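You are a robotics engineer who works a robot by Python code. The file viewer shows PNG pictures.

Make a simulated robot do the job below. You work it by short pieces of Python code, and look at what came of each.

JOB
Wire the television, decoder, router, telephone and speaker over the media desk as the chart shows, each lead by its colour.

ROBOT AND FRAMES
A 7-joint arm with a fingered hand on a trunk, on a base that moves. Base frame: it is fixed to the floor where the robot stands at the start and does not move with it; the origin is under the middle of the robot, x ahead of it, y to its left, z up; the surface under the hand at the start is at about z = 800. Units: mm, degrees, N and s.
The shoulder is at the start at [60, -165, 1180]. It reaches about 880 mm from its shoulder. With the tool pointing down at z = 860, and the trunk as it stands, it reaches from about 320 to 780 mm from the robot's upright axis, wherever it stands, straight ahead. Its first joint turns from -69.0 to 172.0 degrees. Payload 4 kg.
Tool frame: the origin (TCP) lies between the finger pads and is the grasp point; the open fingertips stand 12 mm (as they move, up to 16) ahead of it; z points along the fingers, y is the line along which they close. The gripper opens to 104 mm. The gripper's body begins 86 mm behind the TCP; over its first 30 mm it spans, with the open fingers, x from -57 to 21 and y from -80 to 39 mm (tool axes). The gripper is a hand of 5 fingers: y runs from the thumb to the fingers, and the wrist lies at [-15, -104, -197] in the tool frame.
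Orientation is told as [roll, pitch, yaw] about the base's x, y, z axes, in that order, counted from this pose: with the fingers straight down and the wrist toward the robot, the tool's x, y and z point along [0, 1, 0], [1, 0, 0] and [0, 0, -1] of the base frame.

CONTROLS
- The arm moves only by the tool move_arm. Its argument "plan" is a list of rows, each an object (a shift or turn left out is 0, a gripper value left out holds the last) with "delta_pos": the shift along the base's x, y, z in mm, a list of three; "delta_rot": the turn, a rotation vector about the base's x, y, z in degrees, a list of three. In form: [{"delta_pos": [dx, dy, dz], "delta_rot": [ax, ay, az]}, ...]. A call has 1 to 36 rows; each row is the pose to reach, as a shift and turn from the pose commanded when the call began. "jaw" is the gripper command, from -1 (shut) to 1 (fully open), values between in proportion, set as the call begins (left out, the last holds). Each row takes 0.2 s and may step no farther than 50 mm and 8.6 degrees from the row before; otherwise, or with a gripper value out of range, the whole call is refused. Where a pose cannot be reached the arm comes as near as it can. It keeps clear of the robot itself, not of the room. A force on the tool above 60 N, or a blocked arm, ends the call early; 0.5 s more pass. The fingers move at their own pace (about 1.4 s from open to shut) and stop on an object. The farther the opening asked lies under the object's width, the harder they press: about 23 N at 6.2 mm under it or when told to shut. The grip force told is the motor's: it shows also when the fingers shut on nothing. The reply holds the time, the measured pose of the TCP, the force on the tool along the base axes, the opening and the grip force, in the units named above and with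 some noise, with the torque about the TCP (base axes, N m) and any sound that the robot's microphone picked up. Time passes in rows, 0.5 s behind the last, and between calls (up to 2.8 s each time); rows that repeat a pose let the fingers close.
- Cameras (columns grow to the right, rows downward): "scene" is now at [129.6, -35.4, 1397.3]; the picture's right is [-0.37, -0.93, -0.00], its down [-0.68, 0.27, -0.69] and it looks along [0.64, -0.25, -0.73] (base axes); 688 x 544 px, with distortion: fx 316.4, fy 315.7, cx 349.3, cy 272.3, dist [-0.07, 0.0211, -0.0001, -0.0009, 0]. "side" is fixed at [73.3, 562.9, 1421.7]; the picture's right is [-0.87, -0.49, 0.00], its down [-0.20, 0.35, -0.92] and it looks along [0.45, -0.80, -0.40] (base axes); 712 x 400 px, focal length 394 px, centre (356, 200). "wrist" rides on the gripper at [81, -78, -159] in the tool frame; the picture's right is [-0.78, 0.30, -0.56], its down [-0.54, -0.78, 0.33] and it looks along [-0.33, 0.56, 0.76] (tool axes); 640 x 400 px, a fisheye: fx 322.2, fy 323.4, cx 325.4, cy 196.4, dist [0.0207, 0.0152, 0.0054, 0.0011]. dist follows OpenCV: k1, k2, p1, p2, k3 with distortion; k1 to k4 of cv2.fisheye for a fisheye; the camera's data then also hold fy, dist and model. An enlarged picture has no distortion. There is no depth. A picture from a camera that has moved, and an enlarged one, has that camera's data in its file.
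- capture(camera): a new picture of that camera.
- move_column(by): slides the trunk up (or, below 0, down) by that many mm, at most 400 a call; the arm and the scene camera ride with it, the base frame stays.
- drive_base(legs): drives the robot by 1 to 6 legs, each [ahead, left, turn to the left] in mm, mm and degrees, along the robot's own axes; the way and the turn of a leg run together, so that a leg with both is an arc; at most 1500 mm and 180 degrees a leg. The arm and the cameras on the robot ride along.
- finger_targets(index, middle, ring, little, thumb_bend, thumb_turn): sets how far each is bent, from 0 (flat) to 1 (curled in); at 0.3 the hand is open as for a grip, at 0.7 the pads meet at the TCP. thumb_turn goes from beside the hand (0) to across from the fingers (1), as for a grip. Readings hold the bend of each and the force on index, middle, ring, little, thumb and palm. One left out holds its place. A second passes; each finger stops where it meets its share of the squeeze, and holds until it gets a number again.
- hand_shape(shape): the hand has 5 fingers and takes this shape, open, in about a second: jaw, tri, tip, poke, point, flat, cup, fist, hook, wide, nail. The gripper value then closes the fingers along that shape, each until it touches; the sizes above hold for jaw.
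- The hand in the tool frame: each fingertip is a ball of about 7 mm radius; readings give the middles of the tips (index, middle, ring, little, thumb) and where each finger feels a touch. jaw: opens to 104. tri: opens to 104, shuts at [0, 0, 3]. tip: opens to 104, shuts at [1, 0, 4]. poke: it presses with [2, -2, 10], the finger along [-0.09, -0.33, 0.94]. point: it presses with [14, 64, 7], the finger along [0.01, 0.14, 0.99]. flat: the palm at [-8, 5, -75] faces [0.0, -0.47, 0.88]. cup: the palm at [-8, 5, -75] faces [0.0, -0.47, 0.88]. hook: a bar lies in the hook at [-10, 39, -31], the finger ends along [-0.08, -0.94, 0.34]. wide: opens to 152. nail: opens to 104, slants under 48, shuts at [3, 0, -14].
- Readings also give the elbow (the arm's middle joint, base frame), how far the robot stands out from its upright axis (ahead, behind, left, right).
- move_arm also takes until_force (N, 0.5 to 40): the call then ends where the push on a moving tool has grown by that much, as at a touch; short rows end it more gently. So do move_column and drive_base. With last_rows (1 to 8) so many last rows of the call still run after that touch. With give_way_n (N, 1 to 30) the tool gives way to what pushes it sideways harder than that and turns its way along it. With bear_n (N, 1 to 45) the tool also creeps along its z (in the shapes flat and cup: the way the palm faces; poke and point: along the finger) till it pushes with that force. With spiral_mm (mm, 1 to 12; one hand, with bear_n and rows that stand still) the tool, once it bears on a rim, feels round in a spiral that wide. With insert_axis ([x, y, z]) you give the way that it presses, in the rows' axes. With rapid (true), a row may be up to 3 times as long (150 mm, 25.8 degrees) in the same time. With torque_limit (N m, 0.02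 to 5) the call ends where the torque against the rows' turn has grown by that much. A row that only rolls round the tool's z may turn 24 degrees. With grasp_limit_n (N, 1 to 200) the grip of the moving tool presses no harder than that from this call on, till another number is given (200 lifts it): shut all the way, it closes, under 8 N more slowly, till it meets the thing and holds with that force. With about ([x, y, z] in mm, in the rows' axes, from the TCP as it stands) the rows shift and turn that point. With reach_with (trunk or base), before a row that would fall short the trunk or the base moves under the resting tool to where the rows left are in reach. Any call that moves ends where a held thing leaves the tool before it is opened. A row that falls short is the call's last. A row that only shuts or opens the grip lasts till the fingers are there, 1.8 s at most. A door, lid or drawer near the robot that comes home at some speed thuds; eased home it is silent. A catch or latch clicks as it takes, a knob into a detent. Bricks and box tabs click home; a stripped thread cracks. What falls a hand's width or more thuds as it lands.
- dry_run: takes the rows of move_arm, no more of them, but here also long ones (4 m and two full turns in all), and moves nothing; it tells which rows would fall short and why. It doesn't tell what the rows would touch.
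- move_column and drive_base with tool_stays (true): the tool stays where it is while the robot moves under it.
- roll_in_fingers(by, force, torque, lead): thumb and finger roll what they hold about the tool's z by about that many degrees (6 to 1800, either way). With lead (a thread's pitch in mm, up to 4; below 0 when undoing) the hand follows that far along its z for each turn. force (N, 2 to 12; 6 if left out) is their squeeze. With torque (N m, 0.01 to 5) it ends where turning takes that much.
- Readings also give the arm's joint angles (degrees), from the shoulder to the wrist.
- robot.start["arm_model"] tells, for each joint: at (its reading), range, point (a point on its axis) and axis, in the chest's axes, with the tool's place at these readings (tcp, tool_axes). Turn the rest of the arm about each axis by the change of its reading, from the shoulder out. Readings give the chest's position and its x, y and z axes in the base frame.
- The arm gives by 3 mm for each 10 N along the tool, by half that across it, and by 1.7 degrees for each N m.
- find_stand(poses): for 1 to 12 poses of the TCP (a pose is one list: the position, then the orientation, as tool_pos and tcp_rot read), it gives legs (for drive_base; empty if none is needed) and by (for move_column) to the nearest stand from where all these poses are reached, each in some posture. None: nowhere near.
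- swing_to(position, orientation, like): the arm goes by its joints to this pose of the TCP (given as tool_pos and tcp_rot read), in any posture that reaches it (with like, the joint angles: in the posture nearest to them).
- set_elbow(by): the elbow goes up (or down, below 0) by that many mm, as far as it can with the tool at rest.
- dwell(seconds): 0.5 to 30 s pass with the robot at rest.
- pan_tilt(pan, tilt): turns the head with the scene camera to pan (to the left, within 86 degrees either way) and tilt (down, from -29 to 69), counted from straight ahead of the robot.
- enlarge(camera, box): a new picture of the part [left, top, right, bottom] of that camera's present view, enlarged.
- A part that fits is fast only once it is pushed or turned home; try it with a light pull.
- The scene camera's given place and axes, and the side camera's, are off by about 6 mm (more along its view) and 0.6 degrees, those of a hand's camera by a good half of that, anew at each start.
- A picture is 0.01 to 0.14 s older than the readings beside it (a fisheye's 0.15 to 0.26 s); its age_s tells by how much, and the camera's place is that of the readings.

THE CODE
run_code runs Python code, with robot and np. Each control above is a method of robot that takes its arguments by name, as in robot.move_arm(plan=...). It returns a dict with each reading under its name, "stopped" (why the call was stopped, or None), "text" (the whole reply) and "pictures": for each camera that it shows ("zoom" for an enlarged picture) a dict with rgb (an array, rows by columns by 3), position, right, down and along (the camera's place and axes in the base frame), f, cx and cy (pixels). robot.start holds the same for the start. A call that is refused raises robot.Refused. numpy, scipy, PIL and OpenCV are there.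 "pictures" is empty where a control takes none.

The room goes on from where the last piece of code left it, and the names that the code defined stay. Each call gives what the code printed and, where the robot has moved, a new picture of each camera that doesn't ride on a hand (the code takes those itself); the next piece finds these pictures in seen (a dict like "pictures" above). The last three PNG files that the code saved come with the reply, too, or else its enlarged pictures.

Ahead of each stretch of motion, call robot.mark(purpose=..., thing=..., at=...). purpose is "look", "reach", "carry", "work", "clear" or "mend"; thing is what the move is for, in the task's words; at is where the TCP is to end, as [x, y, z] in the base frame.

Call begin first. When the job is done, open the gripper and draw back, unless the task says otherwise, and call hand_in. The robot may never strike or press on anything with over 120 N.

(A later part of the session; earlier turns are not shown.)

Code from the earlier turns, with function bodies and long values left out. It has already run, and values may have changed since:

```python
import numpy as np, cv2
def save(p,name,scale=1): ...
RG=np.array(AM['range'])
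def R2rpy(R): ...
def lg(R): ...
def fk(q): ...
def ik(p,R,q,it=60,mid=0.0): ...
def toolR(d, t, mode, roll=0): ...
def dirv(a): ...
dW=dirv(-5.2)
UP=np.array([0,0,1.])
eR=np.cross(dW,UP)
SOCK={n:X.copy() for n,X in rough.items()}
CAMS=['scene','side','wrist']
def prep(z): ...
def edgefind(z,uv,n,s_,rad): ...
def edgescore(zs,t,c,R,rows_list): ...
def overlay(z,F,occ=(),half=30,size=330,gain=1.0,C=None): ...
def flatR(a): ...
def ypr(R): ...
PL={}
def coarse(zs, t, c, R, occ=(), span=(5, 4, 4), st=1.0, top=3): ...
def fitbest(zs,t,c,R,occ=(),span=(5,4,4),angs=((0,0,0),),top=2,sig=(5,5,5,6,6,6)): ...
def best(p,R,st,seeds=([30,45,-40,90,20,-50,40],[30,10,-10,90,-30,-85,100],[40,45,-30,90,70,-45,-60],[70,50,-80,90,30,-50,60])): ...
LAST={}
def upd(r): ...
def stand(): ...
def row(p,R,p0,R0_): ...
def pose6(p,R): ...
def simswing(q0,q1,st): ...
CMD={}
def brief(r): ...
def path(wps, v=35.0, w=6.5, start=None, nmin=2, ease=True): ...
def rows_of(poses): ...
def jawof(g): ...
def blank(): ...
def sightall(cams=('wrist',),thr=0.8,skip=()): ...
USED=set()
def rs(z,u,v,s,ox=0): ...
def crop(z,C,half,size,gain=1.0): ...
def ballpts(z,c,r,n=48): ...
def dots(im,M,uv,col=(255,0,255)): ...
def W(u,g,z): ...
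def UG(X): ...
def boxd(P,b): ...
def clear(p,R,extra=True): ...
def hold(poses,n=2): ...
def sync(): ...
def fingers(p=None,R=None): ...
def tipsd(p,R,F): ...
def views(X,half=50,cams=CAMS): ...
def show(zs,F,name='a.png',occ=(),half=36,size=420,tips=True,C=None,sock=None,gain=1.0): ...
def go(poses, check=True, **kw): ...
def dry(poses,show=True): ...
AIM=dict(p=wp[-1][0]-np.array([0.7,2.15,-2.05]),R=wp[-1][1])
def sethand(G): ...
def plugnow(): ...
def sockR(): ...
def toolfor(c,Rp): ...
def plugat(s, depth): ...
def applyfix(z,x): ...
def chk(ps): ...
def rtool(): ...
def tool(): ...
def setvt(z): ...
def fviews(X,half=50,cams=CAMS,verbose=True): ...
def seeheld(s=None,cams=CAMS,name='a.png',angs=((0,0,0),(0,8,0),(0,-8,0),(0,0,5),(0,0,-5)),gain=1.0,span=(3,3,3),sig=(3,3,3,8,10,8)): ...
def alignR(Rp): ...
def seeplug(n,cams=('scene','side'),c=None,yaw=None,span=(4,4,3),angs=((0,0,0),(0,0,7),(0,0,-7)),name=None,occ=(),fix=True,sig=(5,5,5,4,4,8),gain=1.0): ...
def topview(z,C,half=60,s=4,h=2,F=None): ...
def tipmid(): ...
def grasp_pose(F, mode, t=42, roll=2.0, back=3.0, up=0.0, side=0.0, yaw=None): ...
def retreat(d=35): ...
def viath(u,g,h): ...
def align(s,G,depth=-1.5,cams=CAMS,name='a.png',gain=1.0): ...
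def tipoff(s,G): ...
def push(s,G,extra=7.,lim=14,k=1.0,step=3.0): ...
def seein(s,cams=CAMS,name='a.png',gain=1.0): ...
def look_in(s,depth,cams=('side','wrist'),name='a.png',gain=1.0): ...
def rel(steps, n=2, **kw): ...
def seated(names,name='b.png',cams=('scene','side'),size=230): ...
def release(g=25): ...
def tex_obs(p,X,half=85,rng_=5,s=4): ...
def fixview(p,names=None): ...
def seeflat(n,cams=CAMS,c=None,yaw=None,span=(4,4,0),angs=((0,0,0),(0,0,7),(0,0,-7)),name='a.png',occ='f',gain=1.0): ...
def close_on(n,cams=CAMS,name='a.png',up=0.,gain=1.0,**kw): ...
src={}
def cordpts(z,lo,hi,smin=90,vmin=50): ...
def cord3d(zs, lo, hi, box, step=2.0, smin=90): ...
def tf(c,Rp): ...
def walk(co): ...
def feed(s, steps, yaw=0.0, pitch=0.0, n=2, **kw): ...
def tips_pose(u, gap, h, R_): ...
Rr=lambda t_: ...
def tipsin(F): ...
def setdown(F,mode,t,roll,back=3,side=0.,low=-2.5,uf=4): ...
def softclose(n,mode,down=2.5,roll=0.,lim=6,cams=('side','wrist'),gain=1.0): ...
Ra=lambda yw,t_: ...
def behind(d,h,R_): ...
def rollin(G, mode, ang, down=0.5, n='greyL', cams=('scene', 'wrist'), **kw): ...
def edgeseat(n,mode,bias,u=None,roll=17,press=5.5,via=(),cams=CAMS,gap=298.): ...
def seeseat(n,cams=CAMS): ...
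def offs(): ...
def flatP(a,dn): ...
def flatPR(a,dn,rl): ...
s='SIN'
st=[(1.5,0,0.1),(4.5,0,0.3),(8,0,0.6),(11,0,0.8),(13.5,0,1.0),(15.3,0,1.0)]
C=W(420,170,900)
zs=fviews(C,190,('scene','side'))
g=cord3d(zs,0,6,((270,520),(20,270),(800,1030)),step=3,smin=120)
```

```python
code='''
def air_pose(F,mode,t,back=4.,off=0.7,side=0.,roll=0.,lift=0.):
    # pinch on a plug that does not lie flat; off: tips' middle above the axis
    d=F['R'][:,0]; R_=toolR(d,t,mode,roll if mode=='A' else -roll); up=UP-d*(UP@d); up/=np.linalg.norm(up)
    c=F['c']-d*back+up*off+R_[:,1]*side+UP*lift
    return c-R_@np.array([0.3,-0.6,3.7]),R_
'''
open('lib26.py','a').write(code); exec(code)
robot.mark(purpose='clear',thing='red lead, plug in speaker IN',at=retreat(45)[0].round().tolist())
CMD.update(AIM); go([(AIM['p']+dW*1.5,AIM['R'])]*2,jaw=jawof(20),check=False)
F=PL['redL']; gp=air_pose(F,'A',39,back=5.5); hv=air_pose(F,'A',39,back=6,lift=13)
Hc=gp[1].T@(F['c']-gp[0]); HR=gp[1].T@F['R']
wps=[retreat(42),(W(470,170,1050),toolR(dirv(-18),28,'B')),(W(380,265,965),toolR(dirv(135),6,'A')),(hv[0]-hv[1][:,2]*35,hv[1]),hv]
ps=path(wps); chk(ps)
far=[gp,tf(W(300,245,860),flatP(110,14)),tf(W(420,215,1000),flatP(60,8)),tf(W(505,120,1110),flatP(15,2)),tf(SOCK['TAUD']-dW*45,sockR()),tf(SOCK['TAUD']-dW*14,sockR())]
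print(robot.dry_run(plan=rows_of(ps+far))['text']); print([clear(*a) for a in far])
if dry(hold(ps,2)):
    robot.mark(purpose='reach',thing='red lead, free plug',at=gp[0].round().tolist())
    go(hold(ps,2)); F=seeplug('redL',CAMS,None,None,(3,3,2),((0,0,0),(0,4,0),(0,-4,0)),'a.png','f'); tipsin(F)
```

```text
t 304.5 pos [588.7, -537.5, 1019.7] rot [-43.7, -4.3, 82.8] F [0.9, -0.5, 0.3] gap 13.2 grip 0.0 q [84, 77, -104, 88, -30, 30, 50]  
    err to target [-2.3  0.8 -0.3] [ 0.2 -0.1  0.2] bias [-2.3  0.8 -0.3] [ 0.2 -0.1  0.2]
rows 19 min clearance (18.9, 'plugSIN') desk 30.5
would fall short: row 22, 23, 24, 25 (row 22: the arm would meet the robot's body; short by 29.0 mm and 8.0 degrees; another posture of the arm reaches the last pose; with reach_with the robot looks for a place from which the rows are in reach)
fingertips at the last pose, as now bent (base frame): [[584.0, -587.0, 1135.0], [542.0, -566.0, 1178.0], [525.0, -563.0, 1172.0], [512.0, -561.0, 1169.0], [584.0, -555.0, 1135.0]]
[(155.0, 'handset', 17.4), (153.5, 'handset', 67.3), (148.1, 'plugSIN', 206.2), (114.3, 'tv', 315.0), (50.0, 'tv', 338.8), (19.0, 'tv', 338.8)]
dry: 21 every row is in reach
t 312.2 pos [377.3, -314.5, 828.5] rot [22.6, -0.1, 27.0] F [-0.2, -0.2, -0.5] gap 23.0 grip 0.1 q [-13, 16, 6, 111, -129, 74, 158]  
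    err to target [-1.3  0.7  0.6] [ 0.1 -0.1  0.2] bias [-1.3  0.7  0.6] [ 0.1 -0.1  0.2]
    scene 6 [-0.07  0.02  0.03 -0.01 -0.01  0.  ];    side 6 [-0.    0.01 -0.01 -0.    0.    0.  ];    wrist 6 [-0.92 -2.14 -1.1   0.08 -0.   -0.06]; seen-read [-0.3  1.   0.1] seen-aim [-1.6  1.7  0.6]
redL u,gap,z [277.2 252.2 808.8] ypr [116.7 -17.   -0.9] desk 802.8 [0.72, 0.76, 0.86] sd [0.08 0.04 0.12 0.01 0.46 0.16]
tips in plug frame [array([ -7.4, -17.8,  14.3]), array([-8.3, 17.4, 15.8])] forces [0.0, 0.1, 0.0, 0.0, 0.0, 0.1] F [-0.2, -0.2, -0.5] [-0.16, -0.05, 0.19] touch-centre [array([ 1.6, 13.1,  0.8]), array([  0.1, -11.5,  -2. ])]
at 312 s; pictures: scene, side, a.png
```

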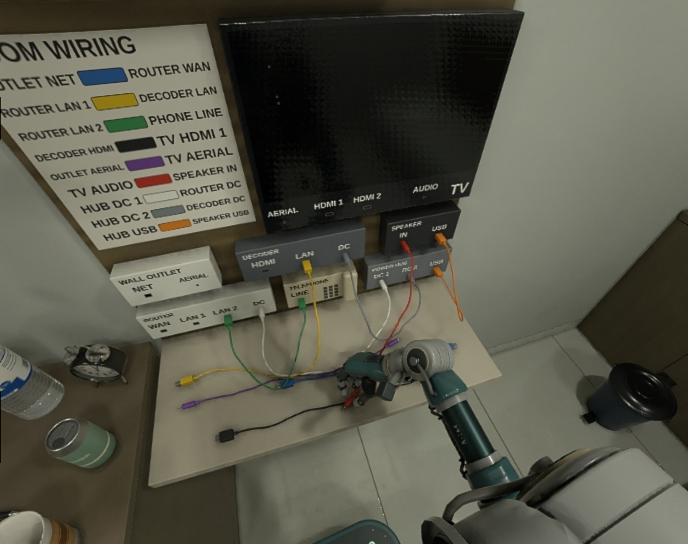

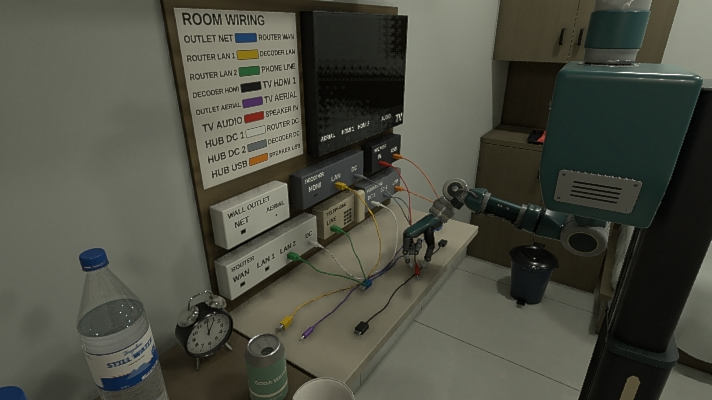

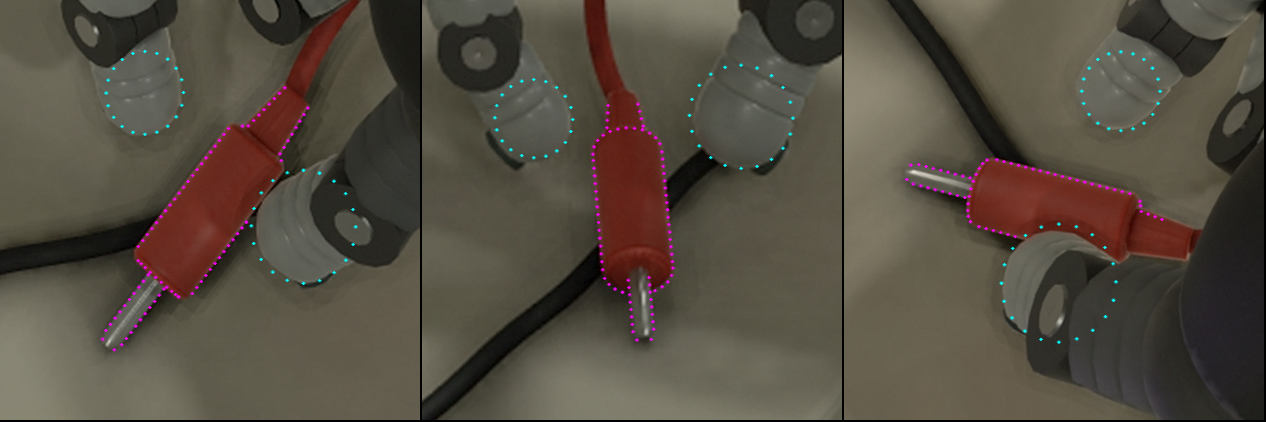

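```python
sync(); gp=air_pose(F,'A',39,back=5.5)
Hc=gp[1].T@(F['c']-gp[0]); HR=gp[1].T@F['R']; s='TAUD'
def tryp(name,mid,rl=0):
    wp=[gp]+[tf(W(*m[:3]),flatPR(*m[3:])) for m in mid]+[tf(SOCK[s]-dW*60,flatPR(-2,0,rl)),tf(SOCK[s]-dW*14,flatPR(-4.75,0,rl))]
    ps=path(wp,v=32,w=7.5); t_=robot.dry_run(plan=rows_of(ps))['text'].split('\n')[0]; print(name,len(ps),min(clear(*a)[0] for a in ps),t_[:170])
tryp('a',[(300,240,860,110,14,0),(380,190,950,70,8,0),(480,130,1070,25,2,0)])
tryp('b',[(300,240,860,105,14,0),(370,200,930,50,15,0),(470,140,1050,10,10,0)])
tryp('c',[(310,240,860,112,14,0),(450,200,950,90,15,0),(530,150,1070,45,10,0)])
tryp('d',[(290,235,860,105,20,0),(340,190,960,60,30,0),(450,150,1080,15,20,0)])
tryp('e',[(300,240,860,105,14,10),(380,190,950,70,8,20),(480,130,1070,25,2,20)],20)
tryp('f',[(300,240,860,105,14,-10),(380,190,950,70,8,-20),(480,130,1070,25,2,-20)],-20)
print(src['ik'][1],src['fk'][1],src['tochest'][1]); blank()
```

```text
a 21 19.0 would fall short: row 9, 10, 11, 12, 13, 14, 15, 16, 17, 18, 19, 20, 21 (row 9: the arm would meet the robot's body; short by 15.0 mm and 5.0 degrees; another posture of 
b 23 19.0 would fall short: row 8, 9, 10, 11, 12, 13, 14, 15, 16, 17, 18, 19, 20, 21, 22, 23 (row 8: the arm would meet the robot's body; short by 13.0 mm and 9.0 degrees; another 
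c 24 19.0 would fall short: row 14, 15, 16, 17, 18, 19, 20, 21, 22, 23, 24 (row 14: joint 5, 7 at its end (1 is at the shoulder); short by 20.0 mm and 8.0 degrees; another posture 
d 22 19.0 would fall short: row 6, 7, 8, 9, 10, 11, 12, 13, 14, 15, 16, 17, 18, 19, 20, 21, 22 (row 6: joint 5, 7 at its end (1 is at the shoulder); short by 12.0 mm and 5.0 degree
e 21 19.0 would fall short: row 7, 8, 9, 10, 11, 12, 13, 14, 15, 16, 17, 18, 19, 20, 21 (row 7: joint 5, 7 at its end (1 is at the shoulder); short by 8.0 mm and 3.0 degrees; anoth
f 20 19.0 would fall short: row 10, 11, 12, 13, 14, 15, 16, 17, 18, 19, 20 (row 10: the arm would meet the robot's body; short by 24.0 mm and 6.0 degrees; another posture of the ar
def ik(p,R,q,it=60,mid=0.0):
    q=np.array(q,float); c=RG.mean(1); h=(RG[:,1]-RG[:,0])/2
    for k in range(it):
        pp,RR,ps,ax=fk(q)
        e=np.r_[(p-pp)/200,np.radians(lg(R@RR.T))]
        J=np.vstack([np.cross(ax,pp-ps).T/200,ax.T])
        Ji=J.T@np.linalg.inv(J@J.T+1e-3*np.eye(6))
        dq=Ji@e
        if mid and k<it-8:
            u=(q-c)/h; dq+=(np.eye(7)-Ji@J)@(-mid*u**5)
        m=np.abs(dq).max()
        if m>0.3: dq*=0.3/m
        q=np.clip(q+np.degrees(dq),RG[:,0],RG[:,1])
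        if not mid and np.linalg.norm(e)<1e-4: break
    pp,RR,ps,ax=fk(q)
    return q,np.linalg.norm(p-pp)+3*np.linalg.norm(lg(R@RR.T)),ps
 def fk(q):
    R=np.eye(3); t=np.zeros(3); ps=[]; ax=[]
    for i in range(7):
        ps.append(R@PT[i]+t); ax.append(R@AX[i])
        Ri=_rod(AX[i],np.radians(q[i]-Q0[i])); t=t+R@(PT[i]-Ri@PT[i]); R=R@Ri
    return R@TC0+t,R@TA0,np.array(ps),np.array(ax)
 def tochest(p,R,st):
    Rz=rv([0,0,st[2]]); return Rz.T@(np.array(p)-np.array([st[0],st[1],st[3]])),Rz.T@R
at 312 s; pictures: scene, side, z.png
```

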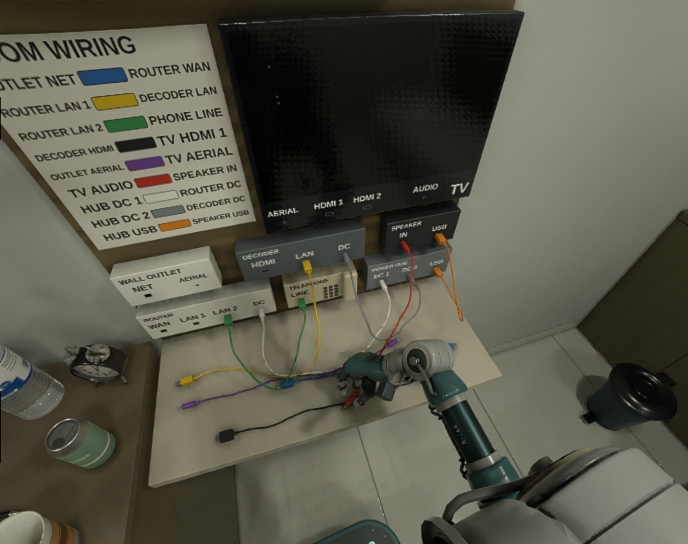

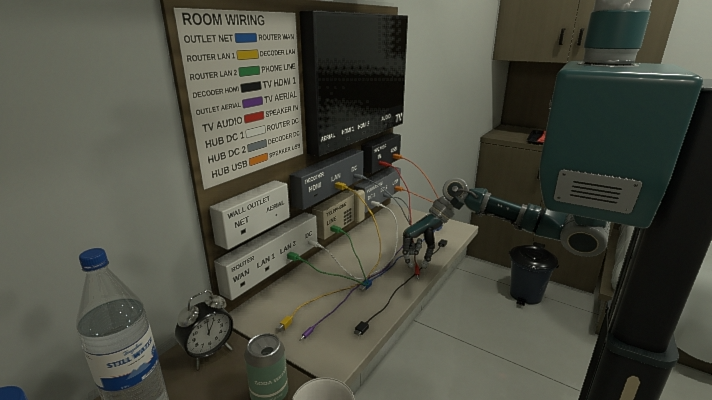

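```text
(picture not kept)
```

```python
code='''
def chestT():
    return np.array(LAST['chest position'],float),np.array(LAST['chest axes'],float).T
def toC(p,R):
    c,A=chestT(); return A.T@(p-c),A.T@R
def selfmotion(q,p,R,n=80,step=3.):
    out=[]
    for sg in (1,-1):
        q_=np.array(q,float); prev=None; o=[]
        for k in range(n):
            pp,RR,ps,ax=fk(q_); J=np.vstack([np.cross(ax,pp-ps).T/200,ax.T]); v=np.linalg.svd(J)[2][-1]
            if prev is None: v=v*sg*np.sign(v[2] if abs(v[2])>1e-3 else 1)
            elif v@prev<0: v=-v
            prev=v; q2=q_+v*step/np.abs(v).max()
            if (q2<RG[:,0]).any() or (q2>RG[:,1]).any(): break
            q_,e,ps=ik(p,R,q2,it=10)
            if e>1: break
            o.append((q_.copy(),ps[3].copy()))
        out.append(o)
    return out[1][::-1]+out[0]
'''
open('lib27.py','w').write(code); exec(code)
c_,A_=chestT()
q0=np.array(LAST['joint angles']); P_,R_=toC(*rtool()); q0,e,_=ik(P_,R_,q0); print(q0.round(),e)
for q_,el in selfmotion(q0,P_,R_,120)[::6]: print(q_.round(),(c_+A_@el).round())
print('socket')
P2,R2=toC(*tf(SOCK[s]-dW*14,sockR()))
for seed in ([58,72,-74,103,23,-78,153],[58,72,-74,103,-157,78,-27]):
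    q1,e,_=ik(P2,R2,seed); print('seed',q1.round(),e)
    for q_,el in selfmotion(q1,P2,R2,120)[::6]: print(q_.round(),(c_+A_@el).round())
blank()
```

```text
[ -13.   16.    6.  111. -128.   74.  158.] 2.1421837520545317e-05
[ -13.   34.   -8.  111. -121.   58.  170.] [  16. -528. 1015.]
[ -13.   13.    8.  111. -130.   76.  156.] [   7. -419.  969.]
[  -8.   -5.   22.  111. -141.   90.  142.] [  32. -319.  958.]
[   2.  -22.   39.  111. -155.  101.  125.] [  88. -227.  977.]
socket
seed [ 70.  67. -68. 109.  33. -97. 142.] 1.6880067072578784e-06
[ 131.   58. -146.  109.   52.  -77.  165.] [ 213. -624. 1410.]
[ 119.   64. -128.  109.   46.  -84.  158.] [ 206. -642. 1363.]
[ 104.   68. -110.  109.   42.  -89.  153.] [ 203. -649. 1327.]
[ 90.  69. -92. 109.  38. -92. 149.] [ 201. -652. 1296.]
[ 75.  68. -74. 109.  34. -96. 144.] [ 200. -650. 1265.]
[  58.   65.  -53.  109.   28. -100.  137.] [ 201. -643. 1223.]
[  46.   58.  -35.  109.   21. -104.  129.] [ 204. -626. 1177.]
[  36.   47.  -18.  109.    8. -107.  115.] [ 214. -586. 1117.]
[  32.   31.   -3.  109.   -9. -107.   97.] [ 233. -515. 1061.]
[  34.   14.   10.  109.  -25. -102.   79.] [ 259. -426. 1034.]
[ 39.  -4.  24. 109. -40. -91.  62.] [ 289. -325. 1046.]
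[ 50. -21.  42. 109. -52. -76.  48.] [ 318. -235. 1102.]
seed [  70.   67.  -68.  109. -147.   97.  -38.] 1.6915377185847105e-06
[ 131.   58. -146.  109. -128.   77.  -15.] [ 213. -624. 1410.]
[ 119.   64. -128.  109. -134.   84.  -22.] [ 206. -642. 1363.]
[ 104.   68. -110.  109. -138.   89.  -27.] [ 203. -649. 1327.]
[  90.   69.  -92.  109. -142.   92.  -31.] [ 201. -652. 1296.]
[  75.   68.  -74.  109. -146.   96.  -36.] [ 200. -650. 1265.]
[  58.   65.  -53.  109. -152.  100.  -43.] [ 201. -643. 1223.]
[  46.   58.  -35.  109. -159.  104.  -51.] [ 204. -626. 1178.]
at 312 s; pictures: z.png
```

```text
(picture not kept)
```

```python
q=q0.copy()
for m in [(285,245,840,116,16,0),(295,240,860,100,14,0),(305,235,870,85,12,0),(315,225,880,70,10,0),(330,215,890,55,8,0),(350,200,900,40,6,0)]:
    P_,R_=toC(*tf(W(*m[:3]),flatPR(*m[3:]))); q,e,_=ik(P_,R_,q); sm=selfmotion(q,P_,R_,140); print(m,q.round(),round(e,1))
    for q_,el in sm[::10]: print('     ',q_.round(),(c_+A_@el).round())
print('high elbow at the grasp')
P_,R_=toC(*gp)
for seed in ([40,70,-90,111,80,-25,20],[40,70,-90,111,-100,25,-160]):
    q1,e,_=ik(P_,R_,seed); print('seed',q1.round(),e)
    for q_,el in selfmotion(q1,P_,R_,120)[::8]: print('     ',q_.round(),(c_+A_@el).round())
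blank()
```

```text
(285, 245, 840, 116, 16, 0) [ -11.   17.    7.  112. -128.   77.  162.] 0.0
      [ -12.   32.   -4.  112. -122.   64.  171.] [  20. -519. 1009.]
      [  -7.   -1.   20.  112. -139.   91.  148.] [  38. -342.  957.]
(295, 240, 860, 100, 14, 0) [ -14.    9.   14.  119. -136.   76.  172.] 0.0
      [ -14.    6.   16.  119. -138.   79.  170.] [  -2. -385.  965.]
      [   1.  -22.   39.  119. -155.   98.  142.] [  81. -225.  977.]
(305, 235, 870, 85, 12, 0) [ -14.   -7.   24.  124. -147.   79.  172.] 0.0
      [ -12.  -10.   26.  124. -149.   81.  169.] [   6. -291.  964.]
(315, 225, 880, 70, 10, 0) [ -10.  -22.   32.  127. -158.   78.  172.] 0.0
(330, 215, 890, 55, 8, 0) [  -8.  -23.   35.  130. -164.   73.  172.] 74.5
(350, 200, 900, 40, 6, 0) [  -3.  -23.   38.  133. -164.   66.  172.] 157.2
high elbow at the grasp
seed [ 36.  66. -84. 109.  51. -16.  34.] 4.49235123516724e-05
      [  84.   54. -147.  109.  -51.  -16.  156.] [ 267. -609. 1258.]
      [  76.   59. -135.  109.  -32.  -11.  132.] [ 238. -626. 1238.]
      [  70.   62. -126.  109.  -11.   -9.  108.] [ 219. -634. 1225.]
      [  63.   64. -117.  109.   10.   -9.   84.] [ 204. -639. 1213.]
      [  54.   65. -106.  109.   31.  -11.   60.] [ 186. -642. 1198.]
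      [ 38.  66. -87. 109.  49. -15.  37.] [ 157. -644. 1174.]
      [ 17.  63. -60. 109.  60. -24.  19.] [ 117. -637. 1137.]
      [ -0.  55. -36. 109.  62. -35.   6.] [  74. -613. 1091.]
      [-12.  37. -12. 109.  59. -53.  -8.] [  23. -542. 1024.]
      [-13.  13.   7. 109.  50. -74. -25.] [   6. -419.  970.]
      [ -5. -11.  27. 109.  35. -92. -45.] [  46. -286.  961.]
seed [  36.   66.  -84.  109. -129.   16. -146.] 4.4975432437904464e-05
      [  60.   64. -114.  109. -162.    9. -105.] [ 198. -640. 1208.]
      [  49.   66. -100.  109. -142.   12. -129.] [ 177. -644. 1191.]
      [  29.   65.  -75.  109. -125.   19. -153.] [ 140. -643. 1159.]
      [  10.   61.  -51.  109. -119.   27. -166.] [ 102. -631. 1122.]
at 312 s; pictures: z.png
```

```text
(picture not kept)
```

```python
def jsim(qa,qb,n=13):
    for k in np.linspace(0,1,n):
        pp,RR,ps,ax=fk(np.array(qa)*(1-k)+np.array(qb)*k); P_=c_+A_@pp; R_=A_@RR; print('   ',UG(P_).round(),R2rpy(R_).round(),clear(P_,R_))
pl=(hv[0]+UP*70-dW*15,hv[1]); P_,R_=toC(*pl); qa,e,_=ik(P_,R_,q0)
for seed in ([54,65,-106,109,31,-11,60],[84,54,-147,109,-51,-16,156],[17,63,-60,109,60,-24,19]):
    qb,e,_=ik(P_,R_,seed); print(qa.round(),qb.round()); jsim(qa,qb,9)
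q=q0.copy()
for yw,t_,rl in ((135,22,0),(150,22,0),(165,22,0),(117,5,0),(117,22,20),(117,22,-20),(117,40,0)):
    P_,R_=toC(hv[0]+UP*40,toolR(dirv(yw),t_,'A',rl)); q,e,_=ik(P_,R_,q0); sm=selfmotion(q,P_,R_,140); print(yw,t_,rl,q.round(),round(e,1),'ends',sm[0][0].round(),(c_+A_@sm[0][1]).round())
blank()
```

```text
[ -13.   18.    9.  123. -127.   82.  167.] [  71.   74. -115.  123.   43.  -16.   53.]
    [283. 263. 898.] [23.  0. 27.] (165.4, 'plugDDC', 100.5)
    [170. 251. 981.] [ 21. -24.  52.] (149.0, 'plugDLAN', 171.4)
    [  99.  283. 1052.] [ 16. -41.  72.] (198.2, 'plugDDC', 232.4)
    [  67.  315. 1098.] [ 16. -53.  81.] (201.0, 'plugDLAN', 272.4)
    [  58.  321. 1114.] [ 25. -57.  74.] (202.5, 'plugDLAN', 273.9)
    [  66.  298. 1093.] [ 34. -51.  58.] (203.7, 'plugDLAN', 261.1)
    [ 104.  262. 1039.] [ 35. -38.  46.] (179.3, 'plugDLAN', 219.2)
    [180. 240. 965.] [ 29. -20.  36.] (138.7, 'plugDLAN', 155.8)
    [283. 263. 898.] [23. -0. 27.] (165.4, 'plugDDC', 100.5)
[ -13.   18.    9.  123. -127.   82.  167.] [  97.   65. -147.  123.   -1.  -11.  105.]
    [283. 263. 898.] [23.  0. 27.] (165.4, 'plugDDC', 100.5)
    [153. 246. 982.] [ 21. -21.  51.] (146.2, 'plugDLAN', 173.2)
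    [  69.  287. 1042.] [ 18. -34.  71.] (201.9, 'plugDLAN', 226.0)
    [  34.  340. 1066.] [ 19. -39.  84.] (211.5, 'plugDLAN', 247.6)
    [  32.  370. 1062.] [ 25. -40.  84.] (215.4, 'plugDLAN', 242.8)
    [  52.  366. 1036.] [ 32. -34.  75.] (211.8, 'plugDLAN', 219.1)
    [ 95. 332. 994.] [ 34. -24.  61.] (209.1, 'plugDLAN', 182.5)
    [172. 287. 946.] [ 31. -12.  45.] (170.8, 'plugDLAN', 140.9)
    [281. 261. 900.] [23. -0. 27.] (163.1, 'plugDDC', 102.5)
[ -13.   18.    9.  123. -127.   82.  167.] [ 18.  72. -55. 123.  59. -29.  27.]
    [283. 263. 898.] [23.  0. 27.] (165.4, 'plugDDC', 100.5)
    [208. 250. 968.] [ 22. -24.  46.] (149.3, 'plugDLAN', 157.4)
    [ 161.  254. 1041.] [ 19. -45.  57.] (175.6, 'plugDLAN', 218.8)
    [ 142.  250. 1099.] [ 22. -60.  55.] (195.6, 'plugDLAN', 250.1)
    [ 143.  226. 1126.] [ 35. -65.  37.] (179.4, 'tv', 248.9)
    [ 156.  192. 1107.] [ 42. -58.  22.] (151.3, 'tv', 244.4)
    [ 182.  174. 1045.] [ 35. -43.  19.] (109.3, 'plugDLAN', 223.1)
    [226. 195. 963.] [ 27. -23.  22.] (114.4, 'plugDLAN', 153.3)
    [283. 263. 898.] [23. -0. 27.] (165.4, 'plugDDC', 100.5)
135 22 0 [  -5.   23.    2.  110. -118.   85.  152.] 0.0 ends [  94.   56. -147.  110.   -4.    6.  100.] [ 257. -619. 1295.]
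150 22 0 [   2.   27.   -4.  104. -112.   91.  142.] 0.0 ends [  95.   52. -147.  104.  -13.   19.  101.] [ 279. -602. 1299.]
165 22 0 [   9.   28.  -10.   98. -108.   97.  132.] 0.0 ends [  95.   46. -146.   98.  -16.   31.   96.] [ 303. -580. 1301.]
117 5 0 [ -15.   16.    0.  125. -148.   75.  165.] 0.0 ends [ -15.   22.   -3.  125. -147.   71.  170.] [  -1. -469.  987.]
117 22 20 [   1.   11.    4.  112. -143.  102.  172.] 0.0 ends [   1.    8.    6.  112. -146.  104.  169.] [  84. -393.  961.]
117 22 -20 [ -21.   14.   13.  115. -111.   62.  140.] 0.0 ends [   3.   69.  -50.  115. -102.    1.  172.] [  77. -655. 1164.]
117 40 0 [  -8.   17.   11.  105. -112.   83.  162.] 0.0 ends [  88.   59. -147.  105.   43.   18.   70.] [ 241. -629. 1275.]
at 312 s; pictures: z.png
```

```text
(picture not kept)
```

```python
CMD.update(AIM)
robot.mark(purpose='mend',thing='red lead, free plug (raise the elbow so the carry is in reach)',at=(hv[0]+UP*25).round().tolist())
go(path([(hv[0]+UP*25,toolR(dirv(139),22.5,'A'))],v=12,w=6))
r=robot.set_elbow(by=330); brief(r); print(r['elbow']); print(r['text'].split('\n')[-1]); blank()
```

```text
t 313.7 pos [377.0, -314.6, 853.5] rot [22.6, 0.1, 49.0] F [0.6, 0.1, 0.1] gap 23.0 grip 0.0 q [-4, 23, 0, 106, -117, 86, 147]  
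    err to target [-1.6  0.6  0.6] [-0.   0.1 -0. ] bias [-1.6  0.6  0.6] [-0.   0.1 -0. ]
t 316.7 pos [377.3, -314.6, 853.3] rot [22.7, 0.1, 49.0] F [0.2, 0.1, 0.3] gap 23.0 grip 0.0 q [67, 64, -112, 106, -67, 21, 150]  
[208.4, -640.1, 1227.8]
head pan, tilt: [-21.6, 46.6]
at 317 s; pictures: scene, side, z.png
```

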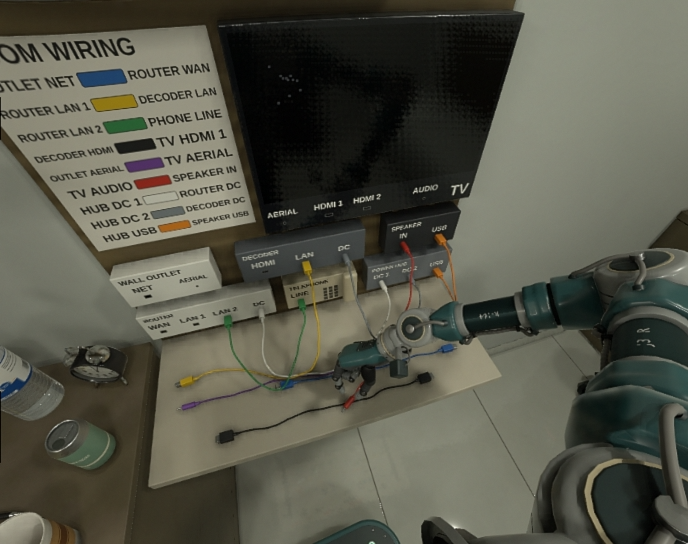

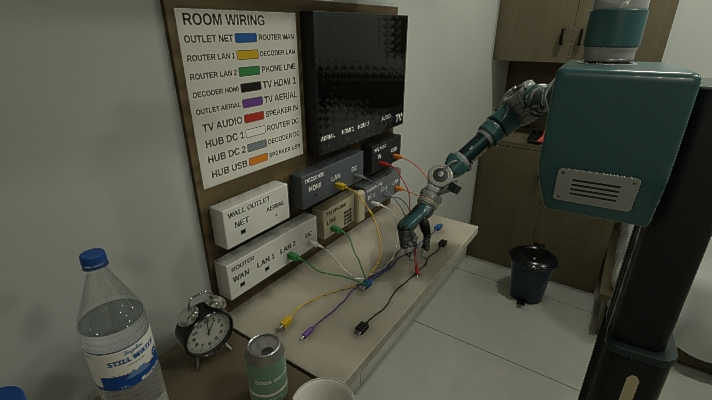

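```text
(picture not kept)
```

```python
CMD.update(AIM)
def tryp(name,pre,mid,rl=0):
    wp=[gp]+[tf(W(*m[:3]),flatPR(*m[3:])) for m in mid]+[tf(SOCK[s]-dW*60,flatPR(-2,0,rl)),tf(SOCK[s]-dW*14,flatPR(-4.75,0,rl))]
    p1=path(pre+[hv],v=15,w=6); ps=p1+path(wp,v=32,w=7.5,start=hv); t_=robot.dry_run(plan=rows_of(ps))['text'].split('\n')[0]; print(name,len(p1),len(ps),min(clear(*a)[0] for a in ps),t_[:230])
mid=[(300,240,860,110,14,0),(390,195,960,70,8,0),(485,130,1080,25,2,0)]
tryp('direct',[],mid)
tryp('roll-',[(hv[0]+UP*18,toolR(dirv(128),22,'A',-10))],mid)
tryp('roll+',[(hv[0]+UP*18,toolR(dirv(128),22,'A',10))],mid)
tryp('tilt+',[(hv[0]+UP*18,toolR(dirv(128),34,'A',0))],mid)
tryp('tilt++',[(hv[0]+UP*25,toolR(dirv(135),38,'A',0)),(hv[0]+UP*15,toolR(dirv(117),36,'A',0))],mid)
blank()
```

```text
direct 6 27 19.0 every row is in reach
roll- 7 28 19.0 every row is in reach
roll+ 7 28 19.0 would fall short: row 16, 17, 18, 19, 20, 21, 22, 23, 24, 25, 26, 27, 28 (row 16: the arm would meet the robot's body; short by 10.0 mm and 3.0 degrees; another posture of the arm reaches the last pose; with reach_with the robot l
tilt+ 8 29 19.0 every row is in reach
tilt++ 10 31 19.0 every row is in reach
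at 317 s; pictures: scene, side, z.png
```

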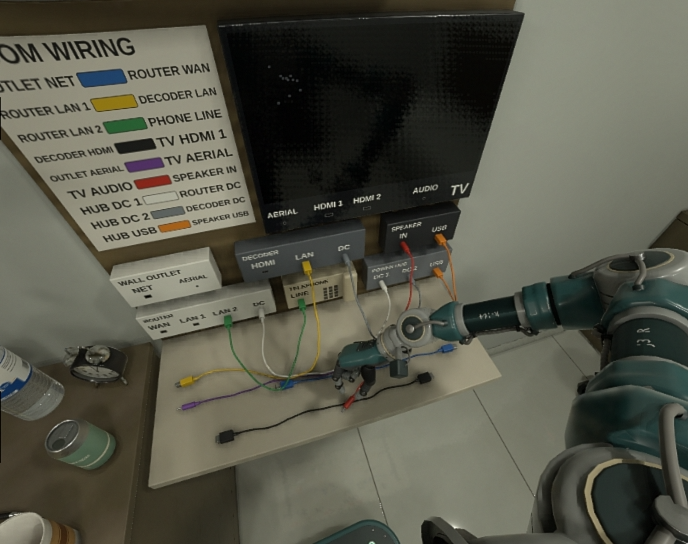

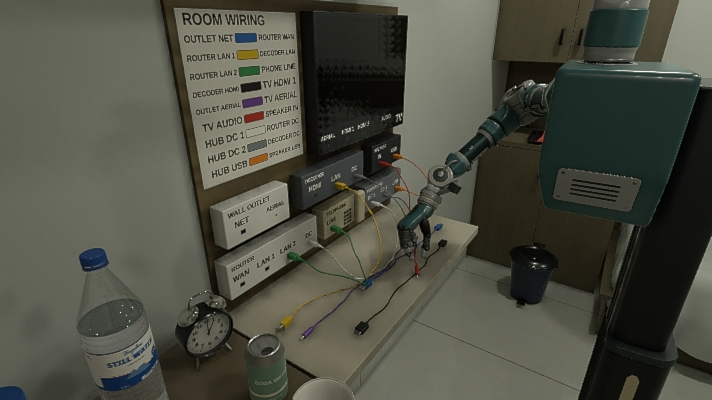

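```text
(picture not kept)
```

```python
robot.mark(purpose='reach',thing='red lead, free plug',at=gp[0].round().tolist())
hv=air_pose(F,'A',39,back=5,lift=10)
ps=path([(hv[0]+UP*19,toolR(dirv(128),23,'A',-5)),hv],v=15,w=6); go(hold(ps,2))
F=seeplug('redL',CAMS,None,None,(3,3,2),((0,0,0),(0,4,0),(0,-4,0)),'a.png','f'); tipsin(F)
sync(); gp=air_pose(F,'A',39,back=5); hv=tool(); Hc=gp[1].T@(F['c']-gp[0]); HR=gp[1].T@F['R']; tryp('on',[],mid)
```

```text
t 319.2 pos [376.8, -315.2, 825.7] rot [22.4, -0.1, 27.0] F [0.0, -0.1, -0.1] gap 23.0 grip 0.0 q [85, 55, -146, 111, -44, -15, 149]  
    err to target [-1.5 -0.6  1.5] [0.4 0.1 0.3] bias [-1.5 -0.6  1.5] [0.4 0.1 0.3]
    scene 6 [-0.08  0.02  0.11 -0.   -0.    0.  ];    side 6 [-0.    0.01 -0.01 -0.    0.    0.  ];    wrist 6 [ 0.5  -1.16 -0.87  0.04  0.04 -0.02]; seen-read [ 1.3  1.4 -0.1] seen-aim [-0.3  0.8  1.3]
redL u,gap,z [277.  252.4 809.1] ypr [116.9 -16.4  -0.8] desk 803.2 [0.89, 0.71, 0.82] sd [0.06 0.04 0.12 0.01 0.44 0.16]
tips in plug frame [array([ -7.4, -18.5,  10.9]), array([-8.1, 16.6, 12.4])] forces [0.1, 0.1, 0.0, 0.0, 0.0, 0.0] F [0.0, -0.1, -0.1] [0.28, 0.11, -0.25] touch-centre [array([ 1.7, 13.1,  0.8]), array([ -0. , -11.5,  -2. ])]
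on 2 23 18.5 every row is in reach
at 319 s; pictures: scene, side, a.png
```

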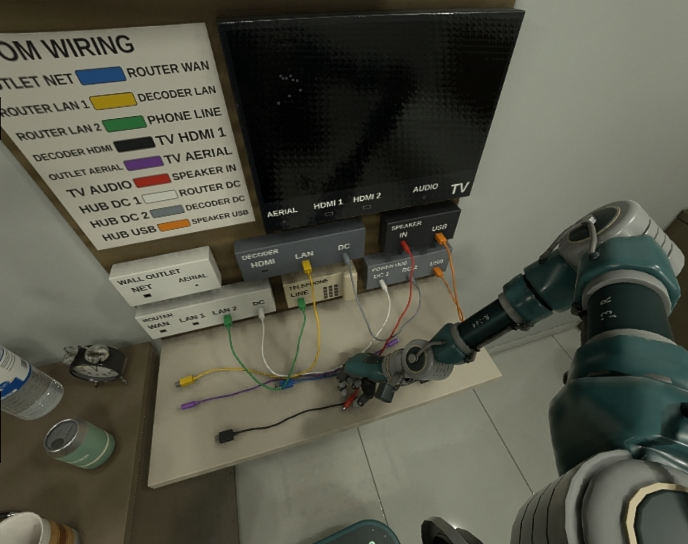

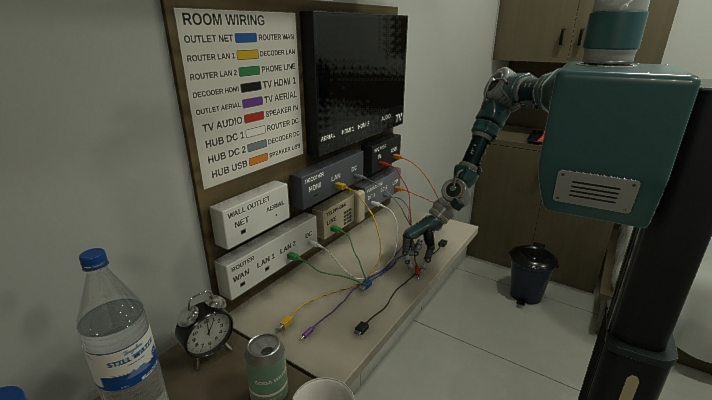

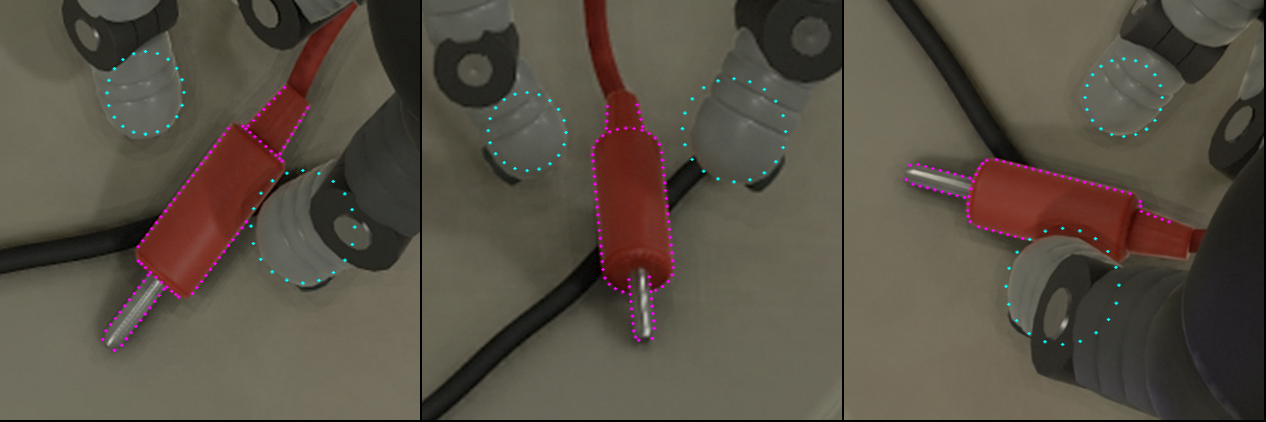

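```python
sync(); gp=air_pose(F,'A',39,back=5,off=1.0)
go(hold(path([gp],v=5,w=2),2),until_force=4)
F=seeplug('redL',CAMS,None,None,(2,2,2),((0,0,0),),'a.png','f'); tipsin(F); print(clear(*tool()))
```

```text
t 320.5 pos [378.0, -314.8, 814.1] rot [22.1, 0.3, 27.0] F [-0.8, 0.0, -0.7] gap 23.0 grip 0.1 q [80, 56, -141, 110, -39, -13, 142]  
    err to target [-0.2 -0.4 -0.7] [-0.6  0.   0.1] bias [-0.4  0.3  0.7] [-0.1 -0.   0.2]
    scene 6 [-0.04  0.02  0.03 -0.01 -0.01 -0.  ];    side 6 [-0.    0.01 -0.01 -0.    0.    0.  ];    wrist 6 [-0.23 -1.69 -1.12  0.05  0.02 -0.05]; seen-read [0.  0.1 0.3] seen-aim [-0.4  0.5  0.9]
redL u,gap,z [277.2 252.3 808.9] ypr [116.7 -16.5  -0.9] desk 803.0 [0.88, 0.73, 0.8] sd [0.07 0.04 0.11 0.01 0.44 0.16]
tips in plug frame [array([ -4.7, -18. ,   0.1]), array([-5.6, 17.2,  1.7])] forces [0.0, 0.0, 0.0, 0.0, 0.0, 0.1] F [-0.8, 0.0, -0.7] [0.3, -0.05, 0.08] touch-centre [array([ 1.6, 13.1,  0.9]), array([  0.1, -11.5,  -2.1])]
(155.4, 'handset', 17.0)
at 321 s; pictures: scene, side, a.png
```

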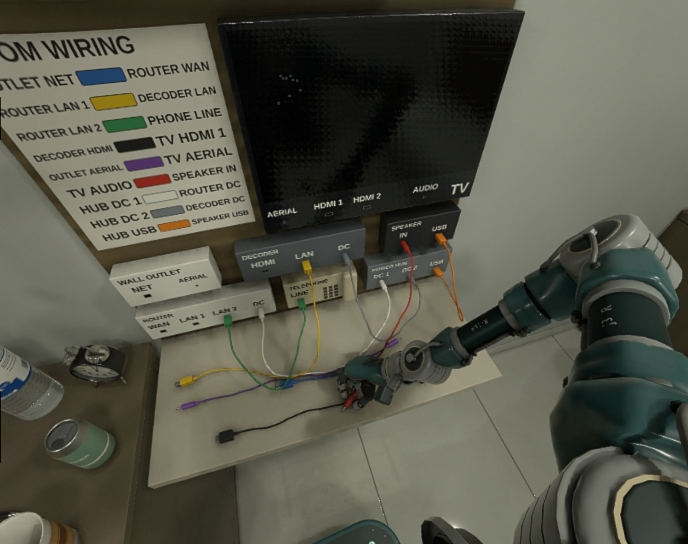

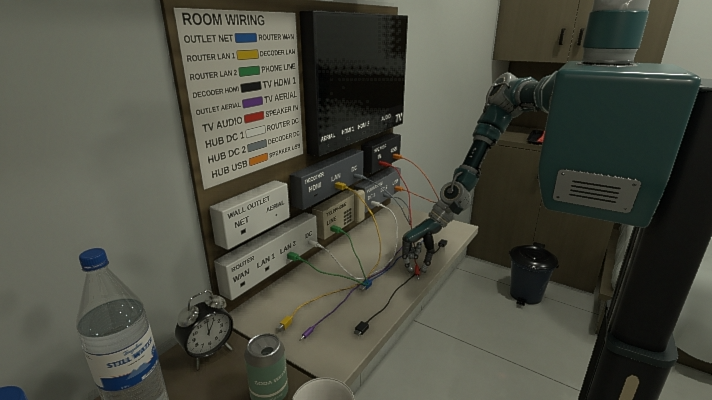

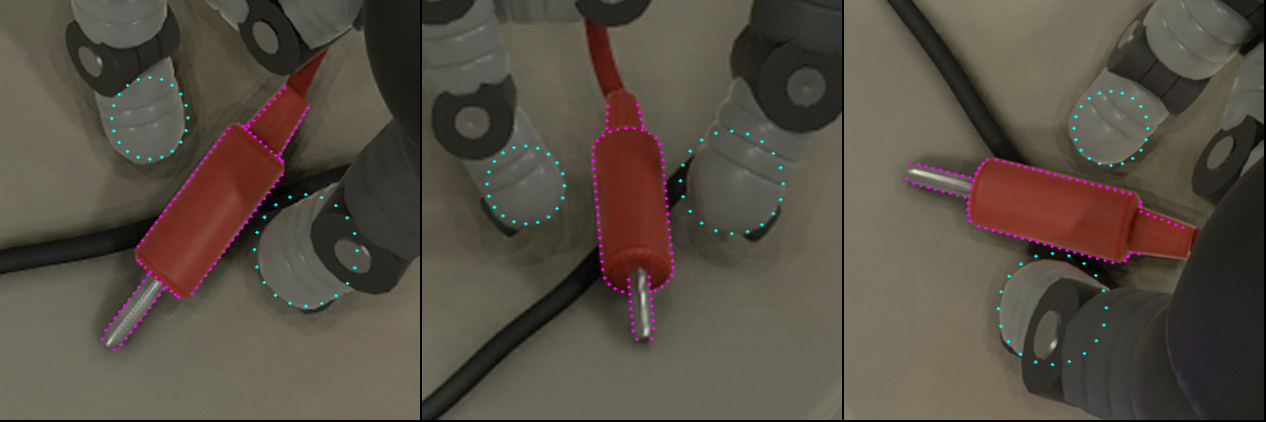

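```python
robot.mark(purpose='carry',thing='red lead, plug to TV AUDIO',at=(SOCK['TAUD']-dW*42).round().tolist())
CMD.update(AIM); go([(AIM['p']+UP*0.4,AIM['R'])]*4,jaw=-1,grasp_limit_n=7,check=False)
G=seeplug('redL',CAMS,None,None,(2,2,2),((0,0,0),(0,0,4),(0,0,-4)),'a.png','f'); tipsin(G); sethand(G); offs()
```

```text
t 322.6 pos [378.2, -314.6, 814.4] rot [22.2, 0.3, 26.9] F [-0.2, 0.0, -0.1] gap 10.2 grip 7.3 q [78, 57, -138, 110, -36, -12, 137]  
    err to target [-0.2  0.5  0.6] [-0.   0.   0.1] bias [-0.2  0.5  0.6] [-0.   0.   0.1]
    scene 6 [-0.08  0.03  0.13 -0.   -0.    0.  ];    side 6 [-0.    0.01 -0.01 -0.    0.    0.  ];    wrist 6 [-0.3  -1.62 -1.1   0.05  0.02 -0.04]; seen-read [-0.1  0.1  0.1] seen-aim [-0.3  0.7  0.6]
redL u,gap,z [276.6 252.  809. ] ypr [122.1 -19.3   0.6] desk 803.0 [0.93, 0.6, 0.88] sd [0.07 0.05 0.12 0.01 0.41 0.15]
tips in plug frame [array([ -5.3, -11.2,   1.3]), array([-6.1, 11.8,  1.8])] forces [5.8, 0.0, 0.0, 0.1, 5.8, 0.0] F [-0.2, 0.0, -0.1] [0.03, -0.26, 0.03] touch-centre [array([-0. ,  5.5, -0.6]), array([ 0.2, -5.1, -0.7])]
axis beyond nominal pinch 0.34 along 5.1 tip distance 23.0
at 323 s; pictures: scene, side, a.png
```

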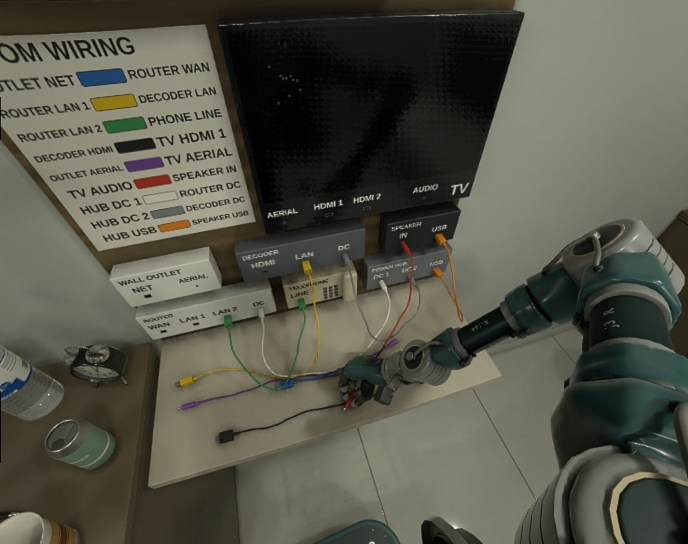

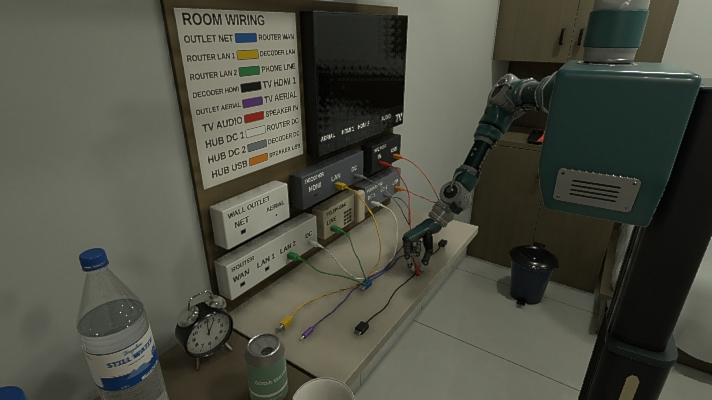

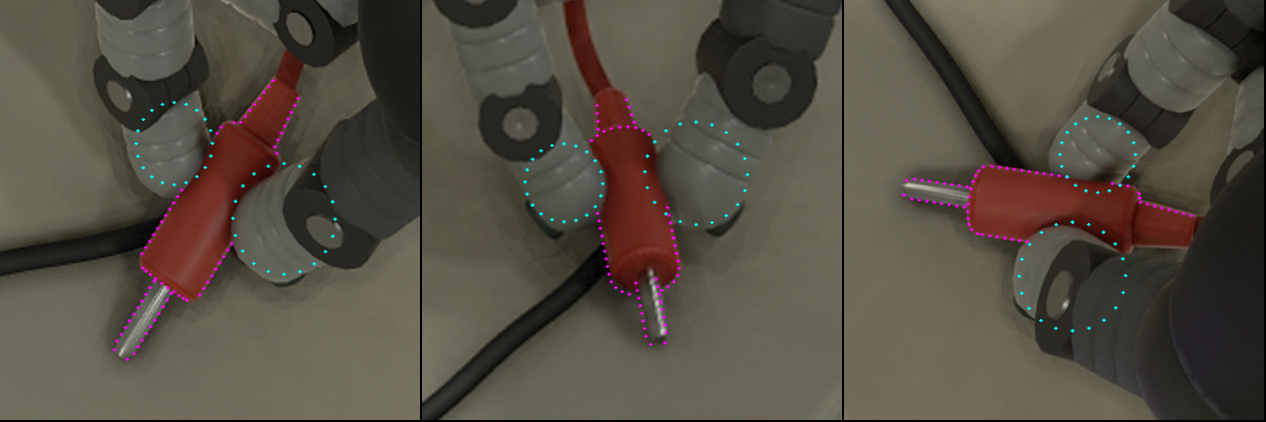

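```python
CMD.update(AIM); s='TAUD'
wp=[(AIM['p']+UP*14,AIM['R']),toolfor(W(305,238,868),flatPR(112,16,0)),toolfor(W(392,195,965),flatPR(72,9,0)),toolfor(W(487,128,1083),flatPR(26,2,0)),toolfor(SOCK[s]-dW*62-eR*3,flatPR(0,0,0)),toolfor(plugat(s,-8),sockR())]
ps=path(wp,v=32,w=7.5); chk(ps); print(clear(*toolfor(plugat(s,14),sockR())))
go(hold(ps,2)); G=seeheld(s); tipsin(G); sethand(G); offs()
```

```text
rows 20 min clearance (40.4, 'tv') desk 32.0
(18.4, 'tv', 338.2)
t 327.2 pos [561.4, -568.7, 1139.1] rot [41.7, 1.2, -99.5] F [-0.5, 0.7, -1.1] gap 9.3 grip 7.0 q [101, 69, -106, 115, 40, -96, 160]  
    err to target [-1.1  0.8  1.8] [ 0.  -0.3  0.1] bias [-1.1  0.8  1.8] [ 0.  -0.3  0.1]
    scene 5 [-0.03  0.02  0.04 -0.01 -0.    0.01];    side 6 [-0.02  0.04 -0.06  0.    0.    0.  ];    wrist 11 [-0.54  1.63 -0.52 -0.11  0.07 -0.  ]; seen-read [-1.4  1.9 -1.8] seen-aim [-2.5  2.7 -0. ]
plug [ 519.1   38.4 1135.3] moved in hand [0.2 0.1 1. ] [ 0.2 -3.7 -3.3] q [0.88, 0.95] sd [0.08 0.09 0.1  0.01 0.29 0.3 ]
tip to socket (right, gap, up) [-0.92 10.58  2.86] yaw,pitch,roll [-3.3  3.8  0.3]
tips in plug frame [array([ -5.2, -10.9,   0.4]), array([-6. , 11.4,  1. ])] forces [5.3, 0.0, 0.0, 0.1, 5.3, 0.0] F [-0.5, 0.7, -1.1] [0.1, -0.04, -0.38] touch-centre [array([-0.1,  5.6, -0.4]), array([ 1.2, -5.5,  0.3])]
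axis beyond nominal pinch -0.36 along 5.4 tip distance 22.4
at 327 s; pictures: scene, side, a.png
```

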